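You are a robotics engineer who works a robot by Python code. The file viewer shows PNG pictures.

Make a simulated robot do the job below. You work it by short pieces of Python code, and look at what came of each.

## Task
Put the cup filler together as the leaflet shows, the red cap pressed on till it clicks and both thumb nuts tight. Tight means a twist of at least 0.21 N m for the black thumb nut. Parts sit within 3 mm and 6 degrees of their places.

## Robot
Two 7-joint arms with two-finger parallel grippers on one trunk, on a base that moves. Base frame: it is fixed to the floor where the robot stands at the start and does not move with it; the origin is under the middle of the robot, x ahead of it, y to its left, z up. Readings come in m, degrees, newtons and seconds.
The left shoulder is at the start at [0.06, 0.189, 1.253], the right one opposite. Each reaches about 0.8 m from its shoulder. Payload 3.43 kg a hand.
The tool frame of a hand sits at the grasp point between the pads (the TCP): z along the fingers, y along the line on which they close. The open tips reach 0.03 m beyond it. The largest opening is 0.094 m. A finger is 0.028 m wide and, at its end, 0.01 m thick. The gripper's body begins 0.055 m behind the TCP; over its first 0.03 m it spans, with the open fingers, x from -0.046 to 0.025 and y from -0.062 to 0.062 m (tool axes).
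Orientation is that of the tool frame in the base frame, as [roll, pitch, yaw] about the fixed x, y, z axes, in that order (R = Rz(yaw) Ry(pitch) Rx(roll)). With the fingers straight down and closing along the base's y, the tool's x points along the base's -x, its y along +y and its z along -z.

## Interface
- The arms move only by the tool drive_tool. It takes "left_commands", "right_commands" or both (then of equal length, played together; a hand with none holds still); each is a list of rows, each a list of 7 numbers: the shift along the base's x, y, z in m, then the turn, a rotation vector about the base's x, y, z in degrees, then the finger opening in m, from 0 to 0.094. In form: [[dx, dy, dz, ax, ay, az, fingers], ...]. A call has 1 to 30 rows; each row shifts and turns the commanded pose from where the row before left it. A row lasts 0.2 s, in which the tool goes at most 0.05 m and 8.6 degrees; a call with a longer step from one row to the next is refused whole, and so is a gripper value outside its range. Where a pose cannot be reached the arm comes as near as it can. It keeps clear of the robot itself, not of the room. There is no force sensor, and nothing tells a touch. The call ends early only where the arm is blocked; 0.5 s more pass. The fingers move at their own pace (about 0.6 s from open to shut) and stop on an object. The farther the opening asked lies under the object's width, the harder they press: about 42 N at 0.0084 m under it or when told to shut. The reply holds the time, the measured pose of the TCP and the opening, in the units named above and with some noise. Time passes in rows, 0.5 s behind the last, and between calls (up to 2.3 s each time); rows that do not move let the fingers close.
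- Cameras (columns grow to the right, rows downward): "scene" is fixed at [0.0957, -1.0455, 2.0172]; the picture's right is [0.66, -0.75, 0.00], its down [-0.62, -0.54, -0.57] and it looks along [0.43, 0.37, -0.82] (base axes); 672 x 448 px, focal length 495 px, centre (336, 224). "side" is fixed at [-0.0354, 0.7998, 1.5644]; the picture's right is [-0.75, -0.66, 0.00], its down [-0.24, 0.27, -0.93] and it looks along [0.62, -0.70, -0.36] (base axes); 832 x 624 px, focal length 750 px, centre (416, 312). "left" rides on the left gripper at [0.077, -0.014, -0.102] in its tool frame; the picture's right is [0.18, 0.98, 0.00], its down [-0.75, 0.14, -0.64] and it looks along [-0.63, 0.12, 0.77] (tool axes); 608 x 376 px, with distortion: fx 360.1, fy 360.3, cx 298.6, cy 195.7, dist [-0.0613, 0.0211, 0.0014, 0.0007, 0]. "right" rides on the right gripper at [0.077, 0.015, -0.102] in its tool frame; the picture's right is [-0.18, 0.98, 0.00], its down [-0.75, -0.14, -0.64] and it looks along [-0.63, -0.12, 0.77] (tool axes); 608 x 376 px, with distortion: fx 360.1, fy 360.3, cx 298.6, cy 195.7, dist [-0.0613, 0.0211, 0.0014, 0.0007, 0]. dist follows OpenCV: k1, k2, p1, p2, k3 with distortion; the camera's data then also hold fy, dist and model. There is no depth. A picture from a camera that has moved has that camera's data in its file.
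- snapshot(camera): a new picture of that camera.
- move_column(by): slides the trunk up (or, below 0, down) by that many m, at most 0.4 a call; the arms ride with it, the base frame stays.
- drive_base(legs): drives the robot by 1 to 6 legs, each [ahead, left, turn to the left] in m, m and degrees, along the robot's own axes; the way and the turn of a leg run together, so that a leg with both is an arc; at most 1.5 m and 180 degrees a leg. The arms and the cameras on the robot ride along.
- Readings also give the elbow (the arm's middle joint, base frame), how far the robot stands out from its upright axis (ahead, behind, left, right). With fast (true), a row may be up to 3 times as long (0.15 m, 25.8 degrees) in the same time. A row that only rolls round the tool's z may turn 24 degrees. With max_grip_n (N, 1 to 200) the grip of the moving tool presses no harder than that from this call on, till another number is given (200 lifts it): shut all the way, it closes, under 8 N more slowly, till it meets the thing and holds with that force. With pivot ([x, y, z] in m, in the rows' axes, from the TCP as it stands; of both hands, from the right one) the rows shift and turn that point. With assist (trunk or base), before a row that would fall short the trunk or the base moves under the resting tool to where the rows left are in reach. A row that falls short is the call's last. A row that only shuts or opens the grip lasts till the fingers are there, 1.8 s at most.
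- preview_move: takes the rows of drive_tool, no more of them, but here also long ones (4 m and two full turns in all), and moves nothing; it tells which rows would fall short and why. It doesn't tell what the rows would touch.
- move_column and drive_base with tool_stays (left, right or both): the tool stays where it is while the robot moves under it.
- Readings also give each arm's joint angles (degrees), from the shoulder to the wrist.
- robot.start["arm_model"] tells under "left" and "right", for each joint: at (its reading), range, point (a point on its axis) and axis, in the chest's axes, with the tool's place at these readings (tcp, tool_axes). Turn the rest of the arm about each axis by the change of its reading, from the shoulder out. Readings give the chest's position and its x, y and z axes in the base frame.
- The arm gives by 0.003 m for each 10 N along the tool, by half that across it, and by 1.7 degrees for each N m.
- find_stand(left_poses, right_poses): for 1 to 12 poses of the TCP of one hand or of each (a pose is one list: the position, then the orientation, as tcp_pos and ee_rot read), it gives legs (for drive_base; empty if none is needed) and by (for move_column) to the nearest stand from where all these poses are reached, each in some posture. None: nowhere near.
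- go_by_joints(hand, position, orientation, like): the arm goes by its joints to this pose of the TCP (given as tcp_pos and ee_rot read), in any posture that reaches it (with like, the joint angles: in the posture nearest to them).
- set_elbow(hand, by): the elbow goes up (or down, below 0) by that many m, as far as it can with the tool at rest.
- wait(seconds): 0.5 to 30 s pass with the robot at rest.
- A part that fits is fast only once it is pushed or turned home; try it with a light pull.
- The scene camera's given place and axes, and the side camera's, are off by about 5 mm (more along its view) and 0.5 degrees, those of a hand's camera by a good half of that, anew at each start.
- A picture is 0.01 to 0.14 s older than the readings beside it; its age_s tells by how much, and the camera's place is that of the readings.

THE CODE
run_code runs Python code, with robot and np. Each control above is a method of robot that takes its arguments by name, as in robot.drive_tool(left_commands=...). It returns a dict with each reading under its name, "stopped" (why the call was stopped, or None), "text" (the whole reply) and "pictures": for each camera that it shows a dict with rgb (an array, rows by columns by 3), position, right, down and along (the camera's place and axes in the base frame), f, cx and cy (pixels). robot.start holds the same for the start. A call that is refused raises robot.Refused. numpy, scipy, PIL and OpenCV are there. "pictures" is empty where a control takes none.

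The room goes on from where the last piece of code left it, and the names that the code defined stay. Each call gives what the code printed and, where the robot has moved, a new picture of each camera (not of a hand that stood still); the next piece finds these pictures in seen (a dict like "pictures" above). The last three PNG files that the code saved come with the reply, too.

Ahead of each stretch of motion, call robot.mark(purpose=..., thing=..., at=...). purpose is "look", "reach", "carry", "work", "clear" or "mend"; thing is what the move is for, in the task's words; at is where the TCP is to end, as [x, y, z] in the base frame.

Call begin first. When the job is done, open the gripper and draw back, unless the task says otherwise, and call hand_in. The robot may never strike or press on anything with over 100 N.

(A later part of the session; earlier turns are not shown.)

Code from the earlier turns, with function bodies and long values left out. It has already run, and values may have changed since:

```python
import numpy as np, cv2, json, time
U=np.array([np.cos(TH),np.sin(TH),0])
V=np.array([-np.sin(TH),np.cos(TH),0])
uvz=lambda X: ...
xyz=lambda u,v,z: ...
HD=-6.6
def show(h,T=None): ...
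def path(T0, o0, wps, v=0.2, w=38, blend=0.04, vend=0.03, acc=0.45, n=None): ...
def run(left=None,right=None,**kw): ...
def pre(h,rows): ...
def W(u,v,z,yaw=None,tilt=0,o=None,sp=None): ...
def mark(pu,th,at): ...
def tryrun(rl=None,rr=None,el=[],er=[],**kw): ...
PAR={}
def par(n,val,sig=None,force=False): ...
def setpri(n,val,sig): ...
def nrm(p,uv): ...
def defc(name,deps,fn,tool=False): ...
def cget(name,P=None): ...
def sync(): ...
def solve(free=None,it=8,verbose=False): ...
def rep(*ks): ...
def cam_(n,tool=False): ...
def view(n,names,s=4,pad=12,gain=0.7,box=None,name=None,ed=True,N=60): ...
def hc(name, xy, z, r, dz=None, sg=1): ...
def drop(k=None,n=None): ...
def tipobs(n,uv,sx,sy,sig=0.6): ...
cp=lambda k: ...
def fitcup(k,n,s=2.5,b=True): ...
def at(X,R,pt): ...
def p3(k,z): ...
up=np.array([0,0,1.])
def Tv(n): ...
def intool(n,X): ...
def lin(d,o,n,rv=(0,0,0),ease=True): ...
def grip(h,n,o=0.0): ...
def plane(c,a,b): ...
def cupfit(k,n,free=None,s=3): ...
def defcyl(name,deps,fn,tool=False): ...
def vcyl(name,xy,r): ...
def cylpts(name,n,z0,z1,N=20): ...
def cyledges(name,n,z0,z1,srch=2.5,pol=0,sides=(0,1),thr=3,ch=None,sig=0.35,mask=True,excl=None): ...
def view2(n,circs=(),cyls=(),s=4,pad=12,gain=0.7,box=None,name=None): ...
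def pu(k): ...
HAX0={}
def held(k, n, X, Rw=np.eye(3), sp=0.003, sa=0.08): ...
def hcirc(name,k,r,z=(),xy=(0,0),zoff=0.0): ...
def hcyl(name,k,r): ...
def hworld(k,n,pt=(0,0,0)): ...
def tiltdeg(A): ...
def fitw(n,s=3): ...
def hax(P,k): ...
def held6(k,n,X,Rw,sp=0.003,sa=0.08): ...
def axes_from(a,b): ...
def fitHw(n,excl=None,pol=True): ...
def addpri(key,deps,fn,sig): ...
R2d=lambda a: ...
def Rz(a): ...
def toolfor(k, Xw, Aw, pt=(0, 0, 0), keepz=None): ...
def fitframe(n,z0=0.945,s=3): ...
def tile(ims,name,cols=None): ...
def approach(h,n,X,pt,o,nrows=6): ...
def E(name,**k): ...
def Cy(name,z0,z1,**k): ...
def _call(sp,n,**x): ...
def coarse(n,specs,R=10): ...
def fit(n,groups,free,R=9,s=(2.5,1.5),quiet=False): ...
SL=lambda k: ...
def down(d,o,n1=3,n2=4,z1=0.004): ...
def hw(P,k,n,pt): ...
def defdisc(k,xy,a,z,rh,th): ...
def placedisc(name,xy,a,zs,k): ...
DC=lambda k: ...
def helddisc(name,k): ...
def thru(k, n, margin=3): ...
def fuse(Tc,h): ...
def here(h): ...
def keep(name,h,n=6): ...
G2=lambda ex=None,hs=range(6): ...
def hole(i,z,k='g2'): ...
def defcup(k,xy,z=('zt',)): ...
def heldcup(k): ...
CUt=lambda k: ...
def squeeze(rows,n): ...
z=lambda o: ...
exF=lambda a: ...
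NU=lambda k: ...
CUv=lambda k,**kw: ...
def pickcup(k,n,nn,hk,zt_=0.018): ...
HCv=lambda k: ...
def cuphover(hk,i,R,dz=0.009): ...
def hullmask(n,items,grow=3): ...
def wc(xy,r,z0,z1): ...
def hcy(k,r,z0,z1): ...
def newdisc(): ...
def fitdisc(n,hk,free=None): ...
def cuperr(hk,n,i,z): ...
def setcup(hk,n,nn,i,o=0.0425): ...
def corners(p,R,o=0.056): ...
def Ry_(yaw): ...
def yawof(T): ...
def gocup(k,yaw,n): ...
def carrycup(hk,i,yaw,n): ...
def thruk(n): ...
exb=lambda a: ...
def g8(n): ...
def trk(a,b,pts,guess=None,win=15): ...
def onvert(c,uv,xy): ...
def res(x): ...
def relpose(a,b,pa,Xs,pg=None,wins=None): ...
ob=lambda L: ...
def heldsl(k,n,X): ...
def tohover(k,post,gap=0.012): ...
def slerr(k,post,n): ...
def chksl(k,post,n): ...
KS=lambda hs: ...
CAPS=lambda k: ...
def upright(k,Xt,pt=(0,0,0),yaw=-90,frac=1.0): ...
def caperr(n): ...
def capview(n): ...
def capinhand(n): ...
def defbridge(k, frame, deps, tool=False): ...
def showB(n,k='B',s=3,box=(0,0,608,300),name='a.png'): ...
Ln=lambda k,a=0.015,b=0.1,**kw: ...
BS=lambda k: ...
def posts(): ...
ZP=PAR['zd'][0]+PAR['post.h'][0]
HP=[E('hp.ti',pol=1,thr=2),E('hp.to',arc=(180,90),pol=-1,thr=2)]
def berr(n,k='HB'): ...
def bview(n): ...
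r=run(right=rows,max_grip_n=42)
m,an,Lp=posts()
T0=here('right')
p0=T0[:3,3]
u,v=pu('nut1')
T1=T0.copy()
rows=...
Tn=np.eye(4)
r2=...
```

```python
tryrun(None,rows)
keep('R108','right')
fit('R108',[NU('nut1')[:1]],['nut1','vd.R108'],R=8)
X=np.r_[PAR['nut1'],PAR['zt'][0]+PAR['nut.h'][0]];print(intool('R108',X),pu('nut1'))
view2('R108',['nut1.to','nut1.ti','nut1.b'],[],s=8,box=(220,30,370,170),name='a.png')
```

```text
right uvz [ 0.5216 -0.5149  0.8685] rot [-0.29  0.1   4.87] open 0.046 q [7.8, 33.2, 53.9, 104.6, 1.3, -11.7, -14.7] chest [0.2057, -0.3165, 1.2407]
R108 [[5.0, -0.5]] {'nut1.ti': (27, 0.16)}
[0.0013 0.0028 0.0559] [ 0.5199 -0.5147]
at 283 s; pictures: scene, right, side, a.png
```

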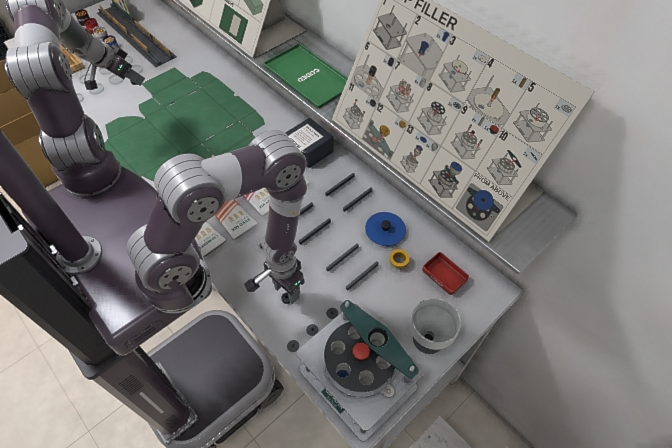

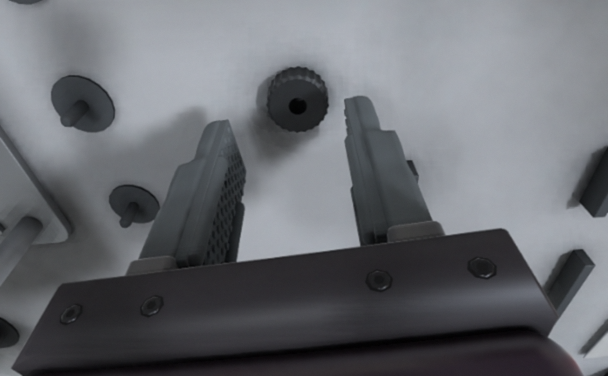

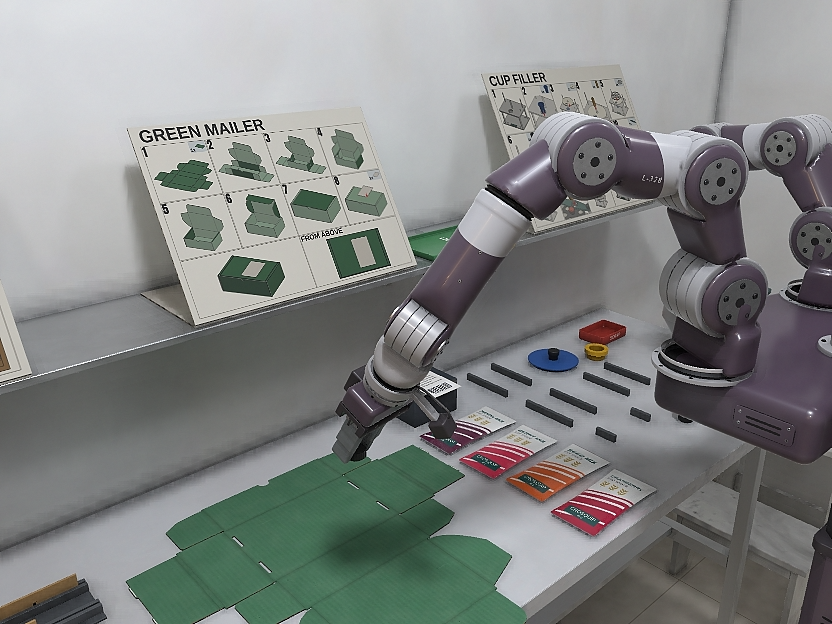

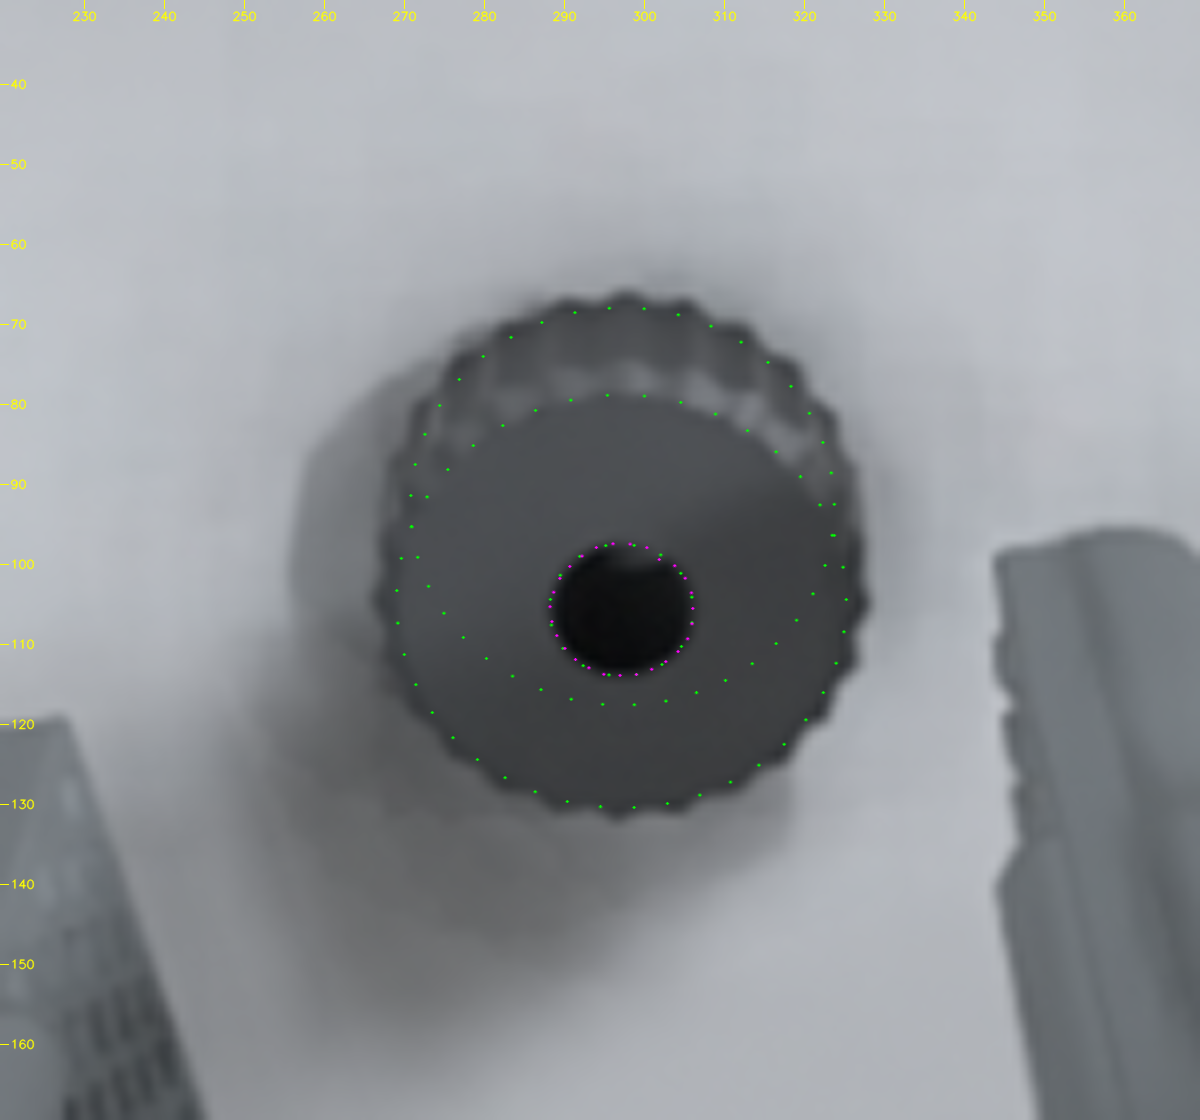

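```python
rows=approach('right','R108',X,(0,0,0.0185),0.042,5)
tryrun(None,rows)
keep('R109','right')
fit('R109',[NU('nut1')[:1]],['nut1','vd.R108','vd.R109'],R=8)
par('n1.z',np.array([0.8135]),[0.002]);hc('nut1.ti','nut1','n1.z','nut.ri');sync() if False else None
solve(['nut1','n1.z','vd.R108','vd.R109','vd.R47','nut.ri']);rep('n1.z','nut.ri','vd.R108','vd.R109')
X=p3('nut1',PAR['n1.z'][0]);print(intool('R109',X),pu('nut1'))
view2('R109',['nut1.to','nut1.ti','nut1.b'],[],s=8,box=(220,70,370,210),name='a.png')
```

```text
right uvz [ 0.5207 -0.5113  0.8322] rot [-0.01 -0.04  4.81] open 0.0422 q [7.1, 40.8, 55.5, 98.1, -0.1, -14.4, -12.7] chest [0.2059, -0.3164, 1.2407]
R109 [[5.0, -1.0]] {'nut1.ti': (33, 0.1)}
n1.z [813.5] +- [2.]
nut.ri [4.25] +- [0.03]
vd.R108 [ 0.13 -1.65 -0.1   0.31  0.03 -0.01] +- [0.3  0.19 0.53 1.09 1.1  1.1 ]
vd.R109 [-0.   -1.37 -0.25  0.09 -0.01 -0.01] +- [0.33 0.18 0.49 1.1  1.1  1.1 ]
[ 0.0014 -0.0012  0.0189] [ 0.5195 -0.5141]
at 284 s; pictures: scene, right, side, a.png
```

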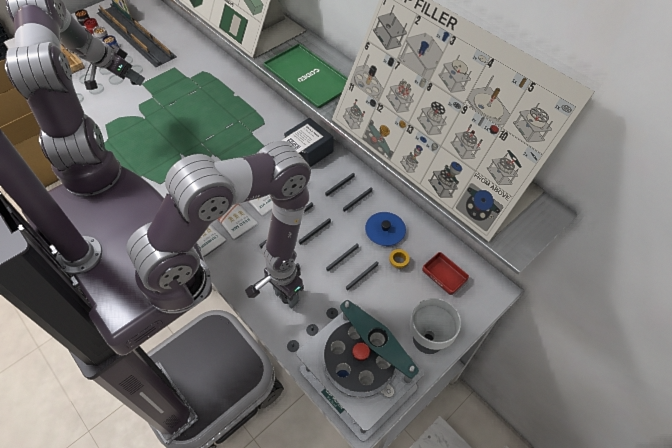

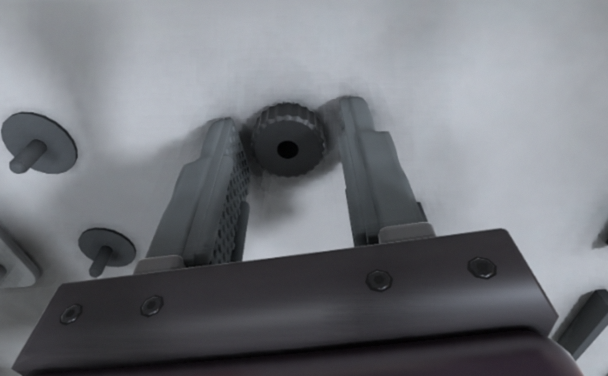

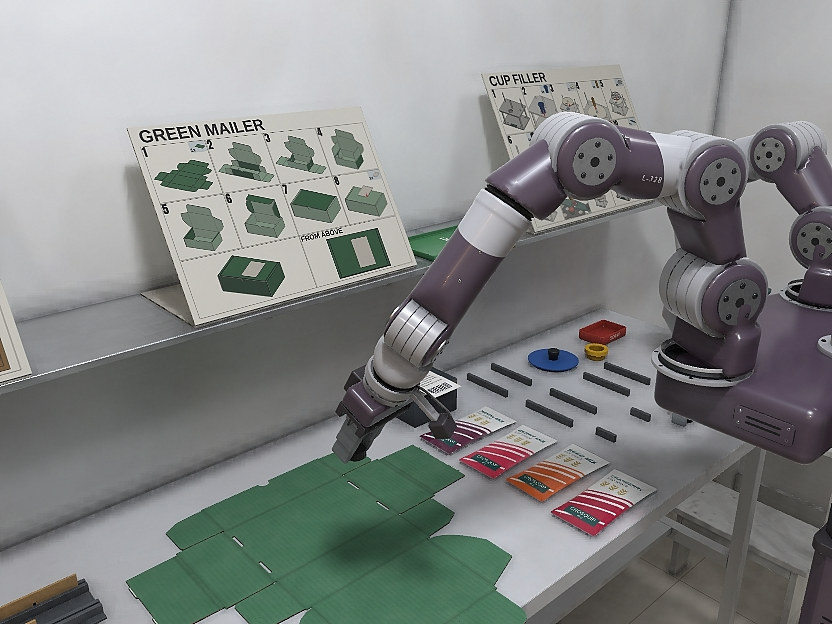

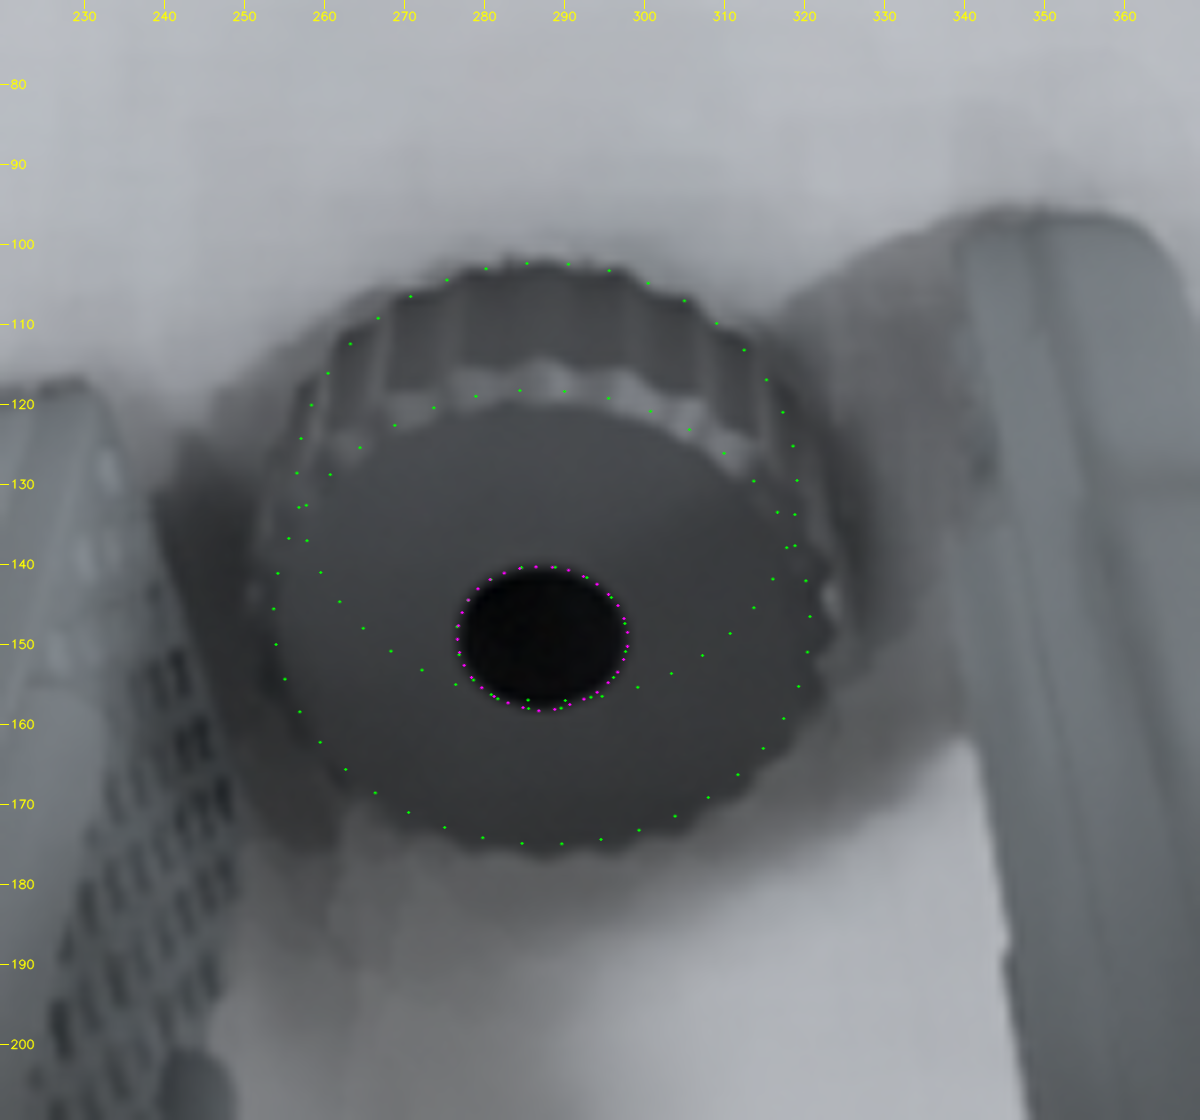

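```python
drop('nut1.ti')
for n in('R108','R109'): PAR['vd.'+n][:]=0
setpri('n1.z',np.array([0.8138]),[0.001]);PAR['n1.z'][:]=0.8138
for n in('R108','R109'): fit(n,[NU('nut1')[:1]],['nut1','vd.R108','vd.R109','n1.z'],R=8)
solve(['nut1','n1.z','vd.R108','vd.R109','nut.ri']);rep('n1.z','nut.ri','vd.R108','vd.R109')
X=p3('nut1',PAR['n1.z'][0]);print(intool('R108',X),intool('R109',X),pu('nut1'))
rep('cal.right')
```

```text
R108 [[3.5, -0.5]] {'nut1.ti': (26, 0.14)}
R109 [[-0.5, -0.5]] {'nut1.ti': (33, 0.09)}
n1.z [813.59] +- [0.88]
nut.ri [4.26] +- [0.04]
vd.R108 [ 0.16 -0.14  0.02  0.03  0.03 -0.  ] +- [0.47 0.43 0.56 1.1  1.1  1.1 ]
vd.R109 [-0.02  0.14 -0.1  -0.01 -0.02  0.  ] +- [0.47 0.43 0.54 1.1  1.1  1.1 ]
[0.0018 0.003  0.0548] [ 0.0016 -0.0012  0.0187] [ 0.5193 -0.5125]
cal.right [ 2.56 -0.68 -1.44 -7.74  2.55  3.34] +- [0.09 0.16 0.19 0.37 0.43 0.41]
at 284 s; pictures: none, as the robot has not moved
```

```python
qq=intool('R109',X);d=Tv('R109')[:3,:3]@np.array([qq[0]*0.9,qq[1]*0.9,0])
r=run(right=[[*map(float,d),0,0,0,0.038],z(0.0)],max_grip_n=35);show('right')
keep('R110','right')
def heldnut(k,n,X):
    held(k,n,X,np.eye(3),0.002,0.003);hcirc(k+'.ti',k,'nut.ri')
heldnut('Hn','R110',X)
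setpri('Hn',np.r_[PAR['Hn'][:3],0,0],[0.003,0.003,0.0006,0.003,0.003])
fit('R110',[[E('Hn.ti',pol=1,thr=1)]],['Hn'],R=8);rep('Hn')
view2('R110',['Hn.ti'],[],s=8,box=(220,70,370,210),name='a.png')
```

```text
right uvz [ 0.5198 -0.5132  0.8322] rot [-0.21  0.2   4.8 ] open 0.0287 q [7.4, 40.9, 55.5, 98.0, 0.6, -14.3, -13.7] chest [0.2057, -0.3164, 1.2407]
R110 [[-1.5, 3.0]] {'Hn.ti': (33, 0.13)}
Hn [-0.66 -0.09 18.43 -0.07 -0.16] +- [0.37 0.11 0.56 3.   2.99]
at 285 s; pictures: scene, right, side, a.png
```

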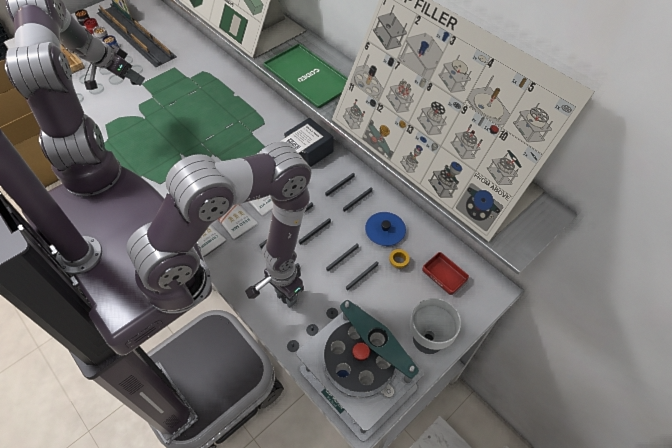

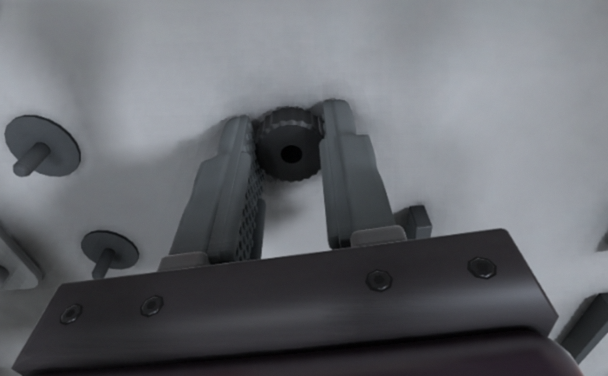

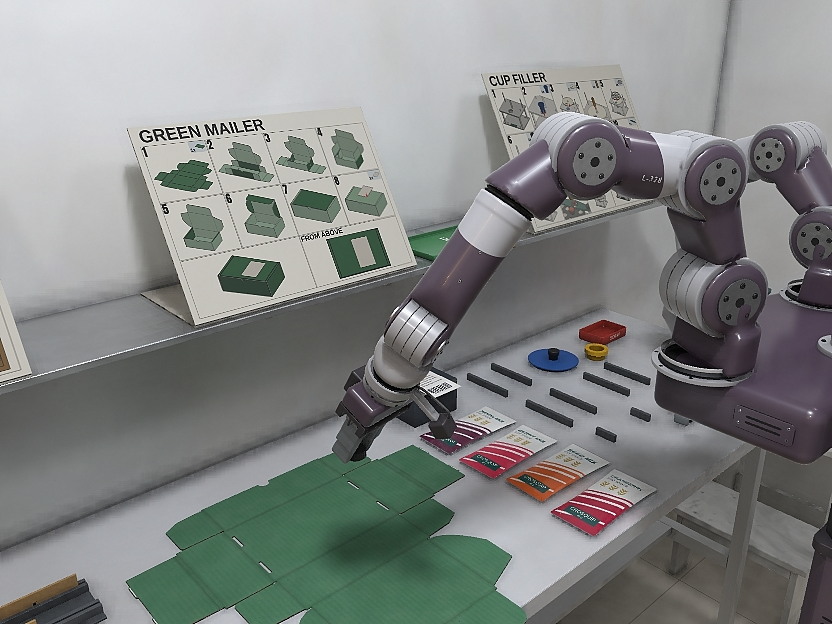

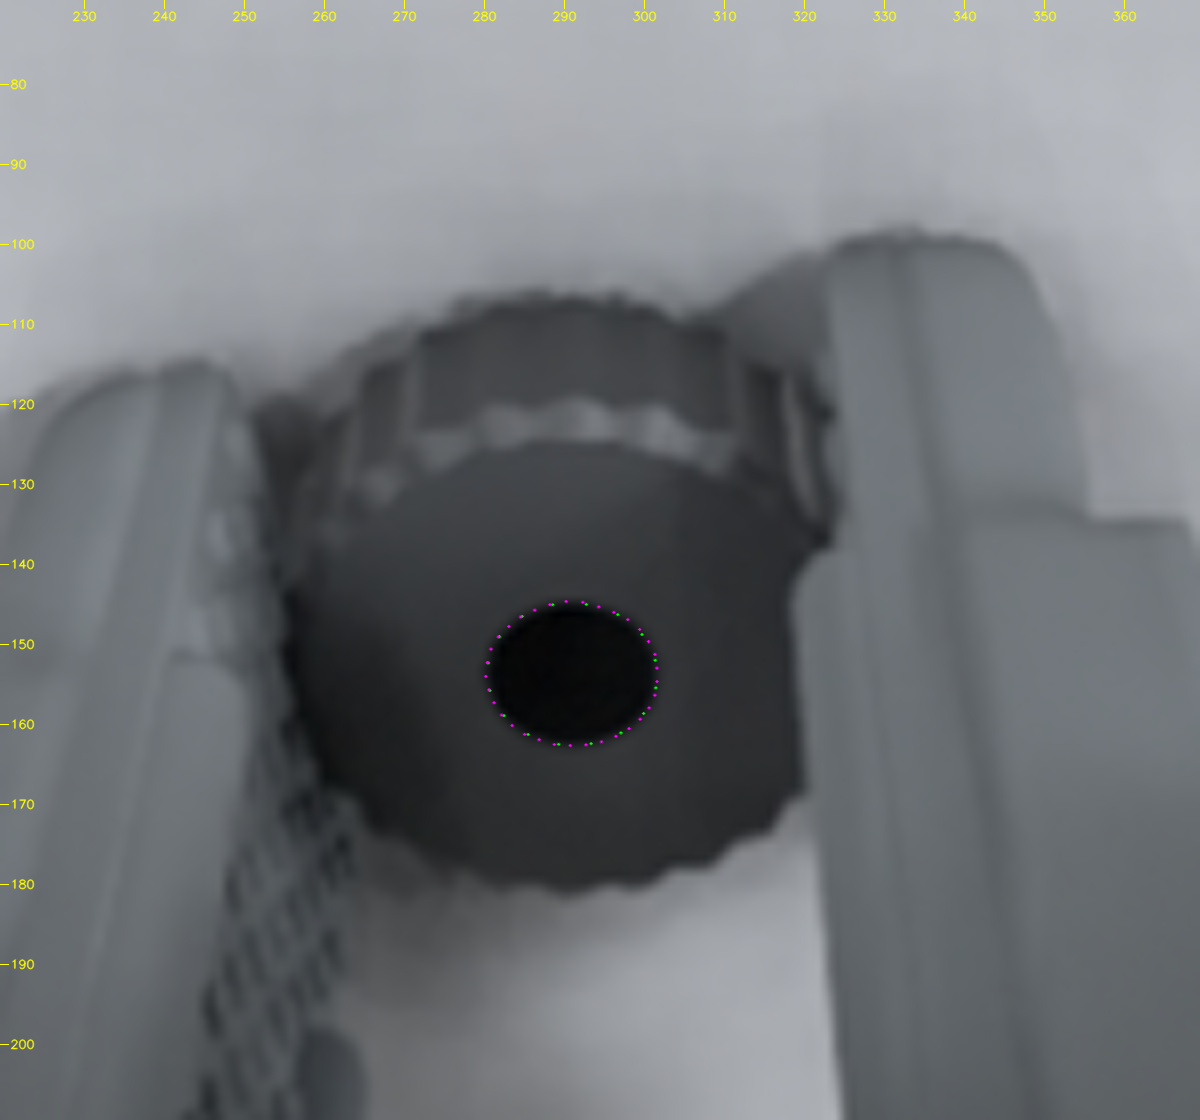

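```python
NH=0.014
P,R=upright('Hn',np.r_[PAR['pR'],ZP+0.031],(0,0,-NH),yaw=100,frac=0.0);print(uvz(P))
T0=Tv('R110');p0=T0[:3,3]
rows=path(T0,0.0,[(p0+up*0.05,Ry_(10),0.0),W(0.535,-0.535,0.97,28,0,0.0),W(0.555,-0.63,1.07,52,0,0.0),(P+up*0.012,Ry_(97),0.0),(P,R,0.0)],v=0.22,w=40,blend=0.04)
print(len(rows));mark('carry','thumb nut',P-up*0.04)
tryrun(None,rows,max_grip_n=35)
keep('R111','right')
view2('R111',['Hn.ti','pR.t','pL.t','K.rim','B2.R','B2.c','hp.ti']+['K.h%d'%i for i in range(6)],[],s=3,box=(0,0,608,300),name='a.png')
```

```text
[ 0.5646 -0.8959  1.0627]
15
right uvz [ 0.5633 -0.8971  1.0631] rot [ 0.18 -0.09 99.93] open 0.0287 q [56.6, 54.6, -10.1, 86.0, -0.1, 49.7, -157.3] chest [0.2054, -0.3181, 1.2377]
at 289 s; pictures: scene, right, side, a.png
```

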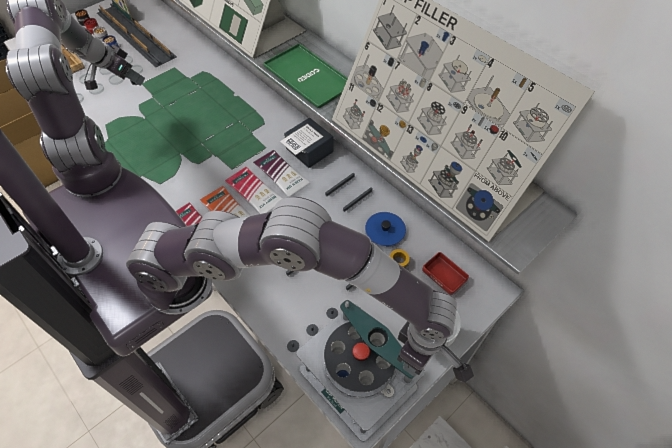

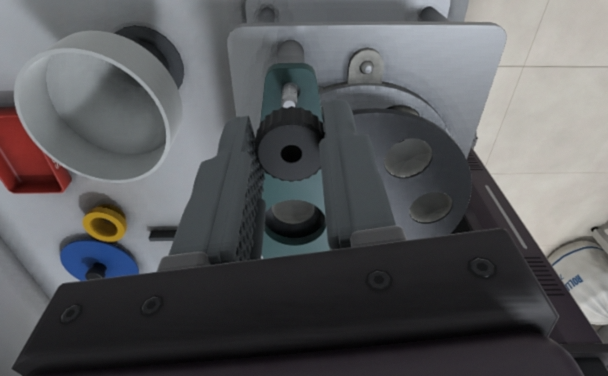

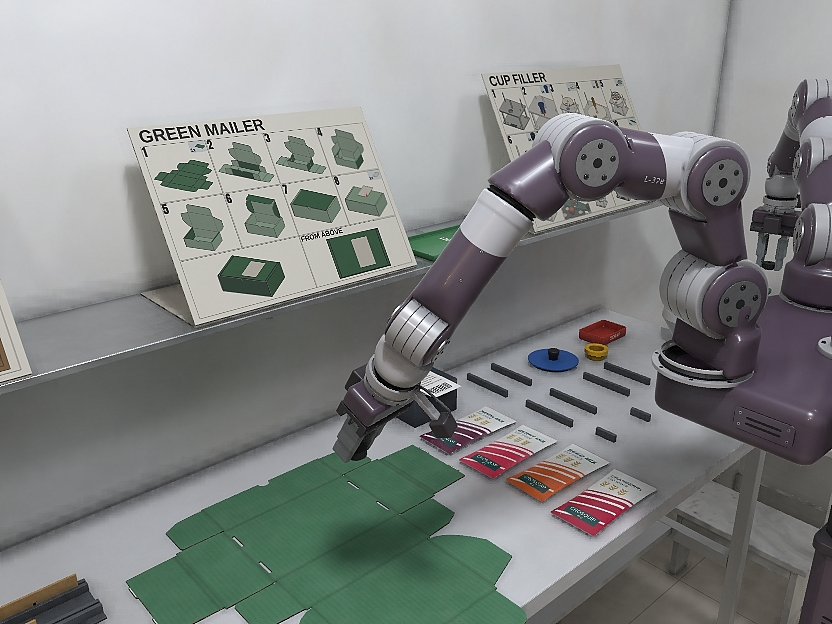

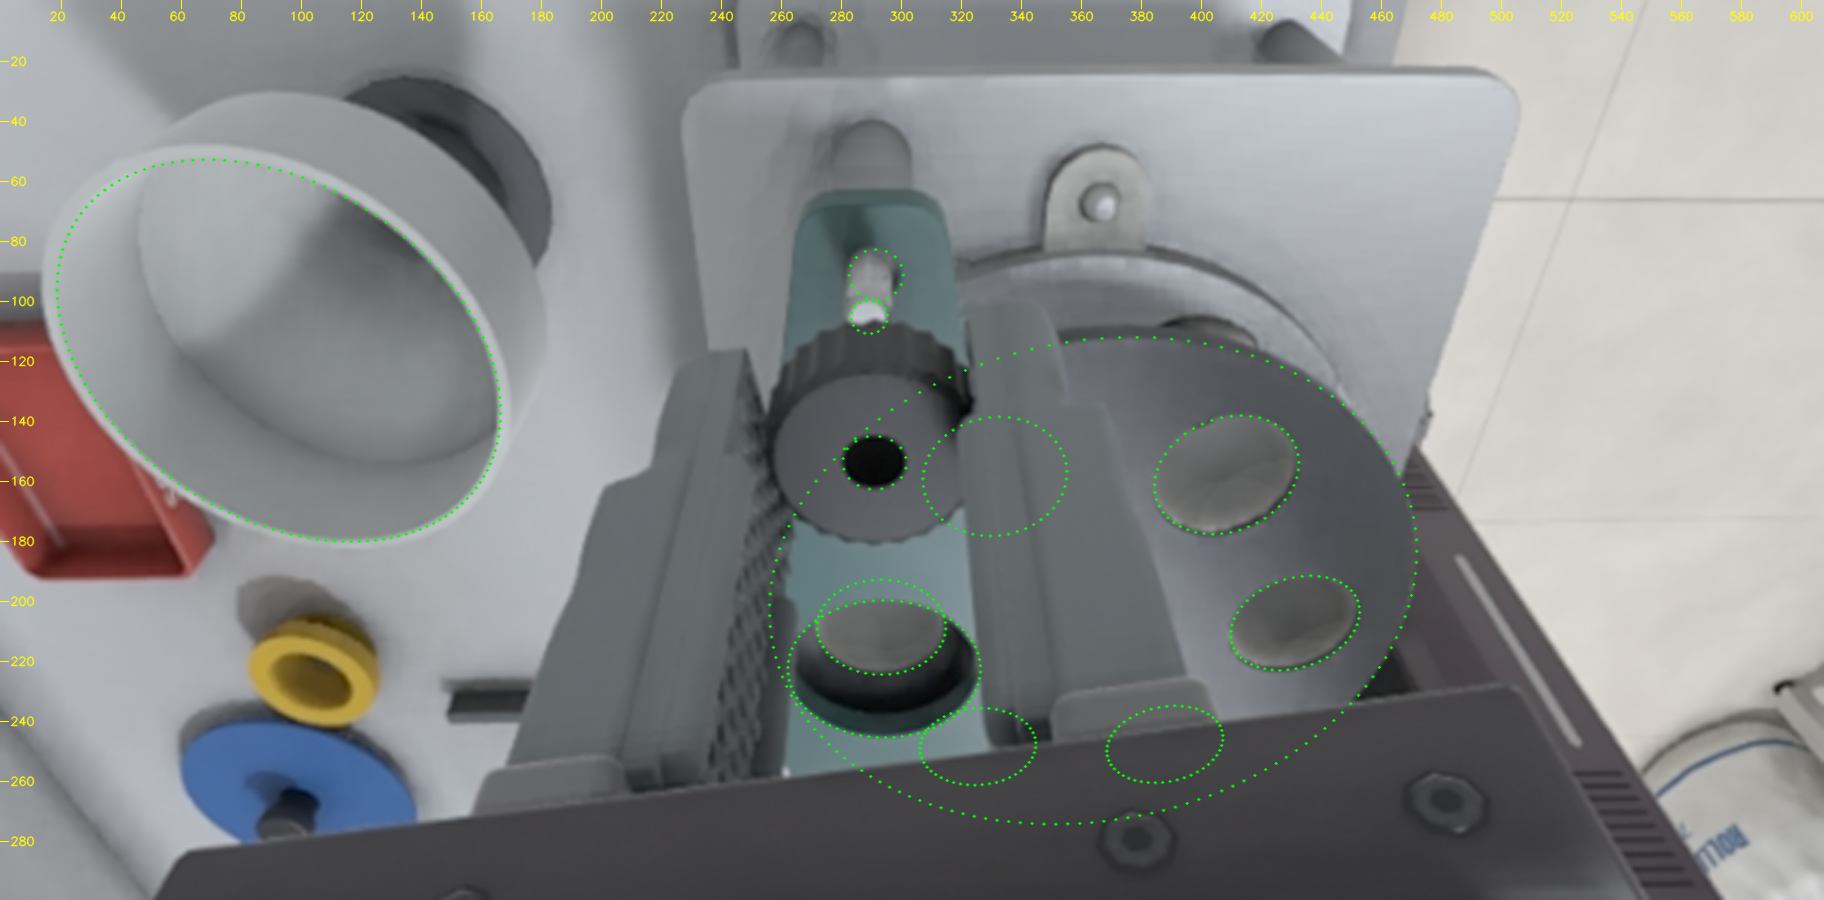

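```python
fit('R111',[HP+KS([3,4])+[E('K.rim',arc=(180,115),pol=1)]],['vd.R111'],R=3)
fit('R111',[[E('pR.t',arc=(0,80),pol=-1,thr=2)],[Cy('pR.c',0.987,0.996,thr=2)],[E('Hn.ti',pol=1,thr=1)],[E('B2.c',arc=(0,60),thr=2),E('B2.cb',arc=(180,60),thr=2)],[Ln('B2.eRf',0.07,0.105,thr=2),Ln('B2.eRn',0.085,0.105,thr=2)]],['vd.R111','Hn','B2','B2.a','B2.z'],R=2,s=(1.5,1.2))
def nerr(k,n,post):
    Xb,A=hworld(k,n,(0,0,-NH));e=uvz(Xb)-uvz(np.r_[PAR[post][:2],PAR['zd'][0]+PAR['post.h'][0]]);t=A[:,2]
    print(n,'nut bottom-post top (mm)',np.round(e*1e3,2),'tilt',np.round(np.degrees([t@U,t@V]),2));return e
nerr('Hn','R111','pR');solve();e=nerr('Hn','R111','pR');rep('post.h','zd','B2.z','Hn','vd.R111');print(pu('pR'),pu('B2'))
view2('R111',['Hn.ti','pR.t','B2.R'],[],s=12,box=(250,55,335,135),name='a.png')
```

```text
R111 [[0.0, 0.0]] {'hp.ti': (143, 0.18), 'hp.to': (80, 0.16), 'K.h3': (25, 0.45), 'K.h4': (26, 0.71), 'K.rim': (12, 0.51)}
R111 [[0.5, 0.5], [0.5, -0.5], [0.0, -0.5], [0.0, 0.0], [-1.0, 0.0]] {'pR.t': (9, 0.16), 'pR.c': (7, 0.42), 'Hn.ti': (33, 0.17), 'B2.c': (32, 0.38), 'B2.cb': (33, 0.33), 'B2.eRf': (20, 0.48), 'B2.eRn': (4, 0.25)}
R111 nut bottom-post top (mm) [-1.65 -1.52 31.72] tilt [ 0.48 -0.33]
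R111 nut bottom-post top (mm) [-1.62 -1.48 31.71] tilt [ 0.47 -0.27]
post.h [81.69] +- [0.18]
zd [917.47] +- [0.23]
B2.z [982.74] +- [0.26]
Hn [-0.62 -0.1  18.57 -0.07 -0.01] +- [0.39 0.12 0.55 2.99 2.99]
vd.R111 [ 0.29  0.19 -0.3  -0.5  -0.9  -1.61] +- [0.24 0.18 0.17 0.66 0.93 0.68]
[ 0.5646 -0.8952] [ 0.564  -0.7956]
at 289 s; pictures: a.png
```

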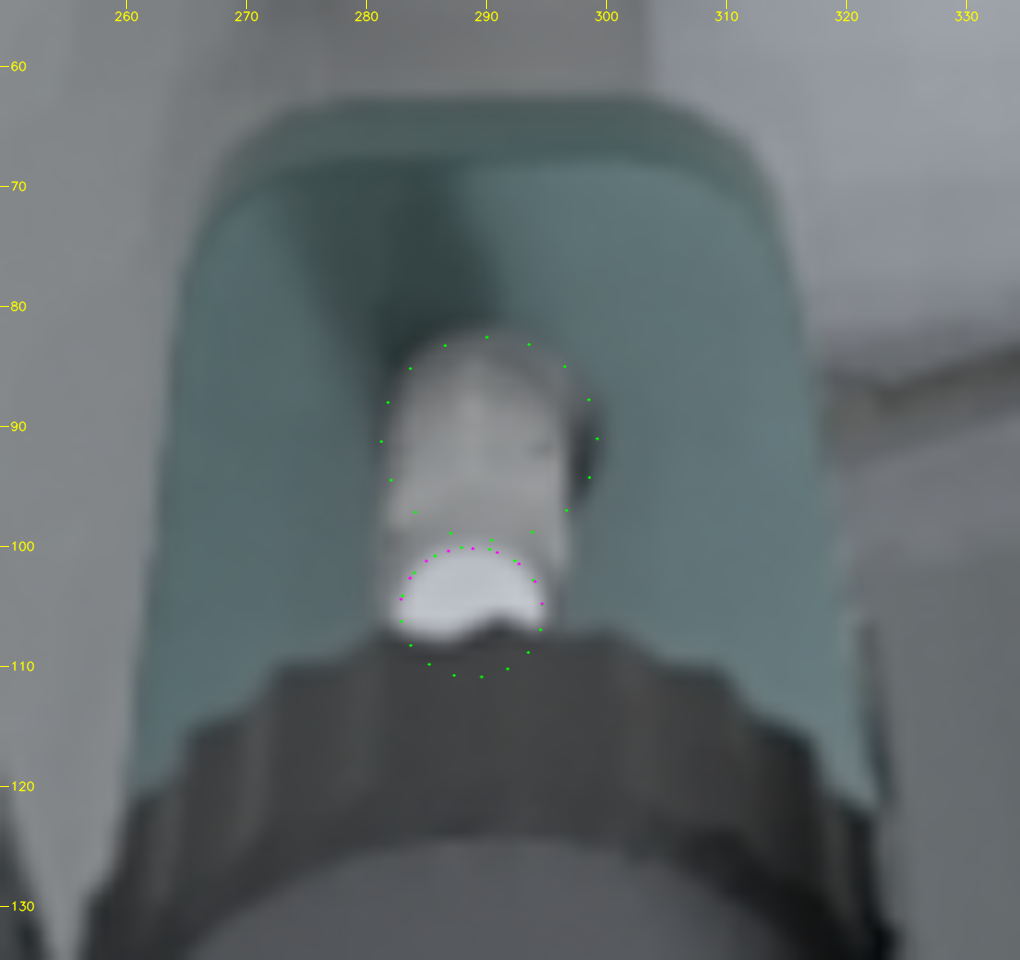

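```python
d=-(e[0]*U+e[1]*V)-up*(e[2]-0.003)
rows=lin(d*[1,1,0]-up*0.016,0.0,2,ease=False)+lin(up*(d[2]+0.016),0.0,3,ease=False)
tryrun(None,rows,max_grip_n=35)
keep('R112','right')
def refs(n,R=4,hs=(0,1,2,3,4,5)):
    fit(n,[HP],['vd.'+n],R=R,quiet=True)
    fit(n,[HP+[E('K.rim',arc=(180,115),pol=1)]+KS(hs)],['vd.'+n],R=1,s=(1.5,1.2))
refs('R112',hs=(3,4));e=nerr('Hn','R112','pR')
view2('R112',['Hn.ti','pR.t','pL.t','K.rim','B2.R','B2.c','hp.ti']+['K.h%d'%i for i in range(6)],[],s=3,box=(0,0,608,300),name='a.png')
```

```text
right uvz [ 0.5644 -0.8934  1.0341] rot [ 0.29 -0.17 99.92] open 0.0287 q [56.1, 56.6, -8.4, 86.2, -0.3, 45.8, -156.8] chest [0.2054, -0.3183, 1.2376]
R112 [[0.0, 0.0]] {'hp.ti': (124, 0.16), 'hp.to': (55, 0.13), 'K.rim': (13, 0.4), 'K.h3': (21, 0.51), 'K.h4': (26, 0.27)}
R112 nut bottom-post top (mm) [-0.61  1.97  2.43] tilt [ 0.58 -0.24]
at 291 s; pictures: scene, right, side, a.png
```

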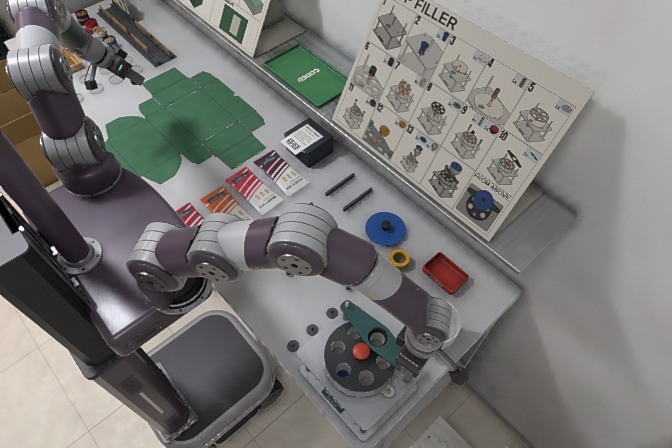

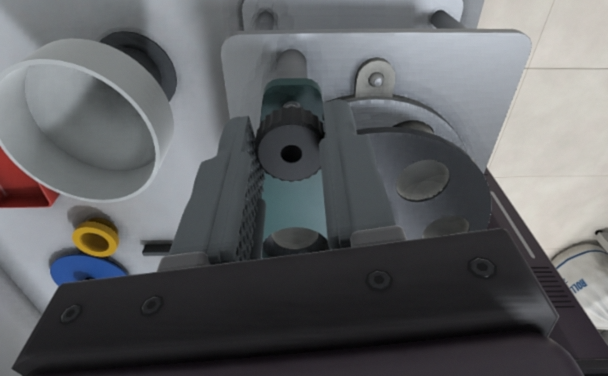

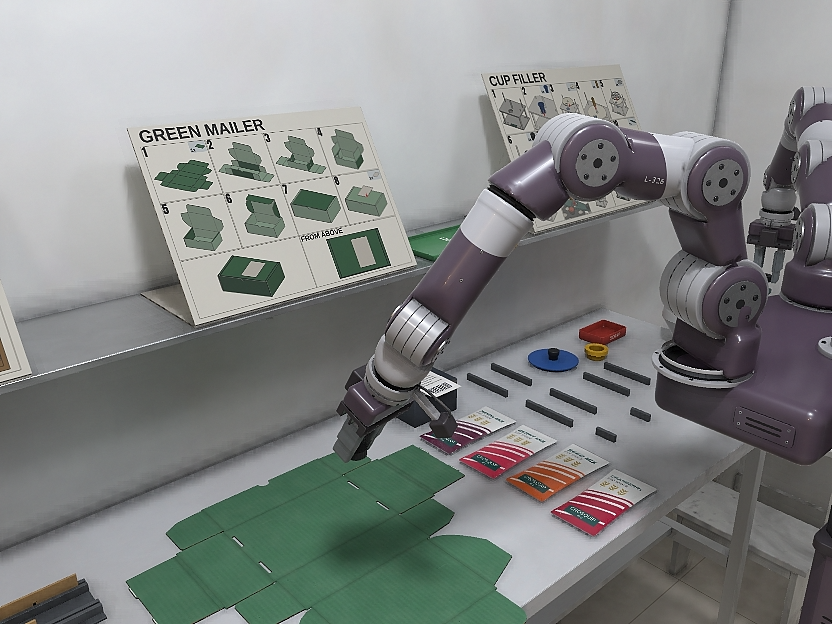

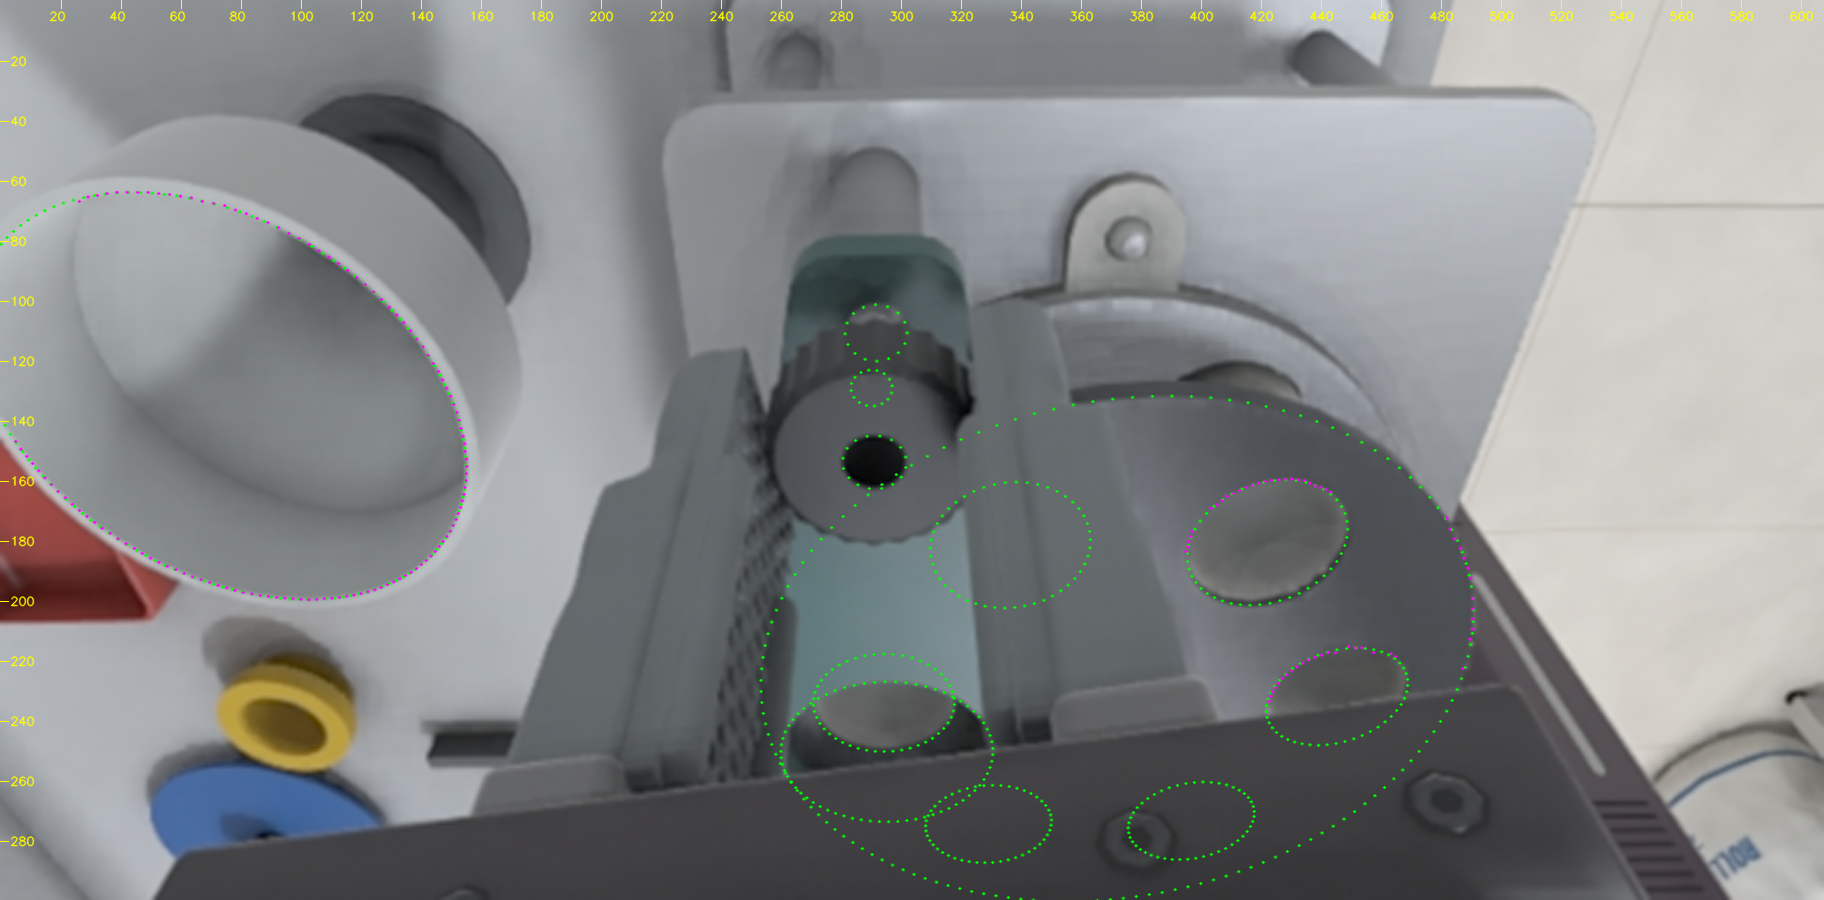

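```python
rows=lin(0.00045*U-0.0015*V-up*0.0003,0.0,1,ease=False)+lin(-up*0.0072,0.0,4,ease=False)
tryrun(None,rows,max_grip_n=35)
keep('R113','right')
refs('R113',hs=(4,));e=nerr('Hn','R113','pR')
def nutinhand(n,k='Hn'):
    k2=k+n;par(k2,PAR[k].copy(),[0.0005,0.001,0.003,0.003,0.003],force=True);HAX0[k2]=HAX0[k];hcirc(k2+'.ti',k2,'nut.ri')
    fit(n,[[E(k2+'.ti',pol=1,thr=1)]],[k2],R=6);print('slip',np.round((PAR[k2]-PAR[k])[:3]*1e3,2));drop(k2+'.ti')
nutinhand('R113')
view2('R113',['Hn.ti','pR.t','pL.t','K.rim','B2.R','B2.c','hp.ti']+['K.h%d'%i for i in range(6)],[],s=3,box=(0,0,608,300),name='a.png')
```

```text
right uvz [ 0.565  -0.8955  1.0267] rot [ 0.26 -0.12 99.96] open 0.0287 q [56.3, 57.6, -8.1, 85.4, -0.3, 45.3, -156.9] chest [0.2055, -0.3183, 1.2376]
R113 [[0.0, 0.0]] {'hp.ti': (121, 0.15), 'hp.to': (53, 0.16), 'K.rim': (8, 0.36), 'K.h4': (28, 0.34)}
R113 nut bottom-post top (mm) [-0.33  0.49 -4.89] tilt [ 0.6  -0.23]
R113 [[0.0, 0.0]] {'HnR113.ti': (33, 0.08)}
slip [-0.04 -0.04  0.19]
at 293 s; pictures: scene, right, side, a.png
```

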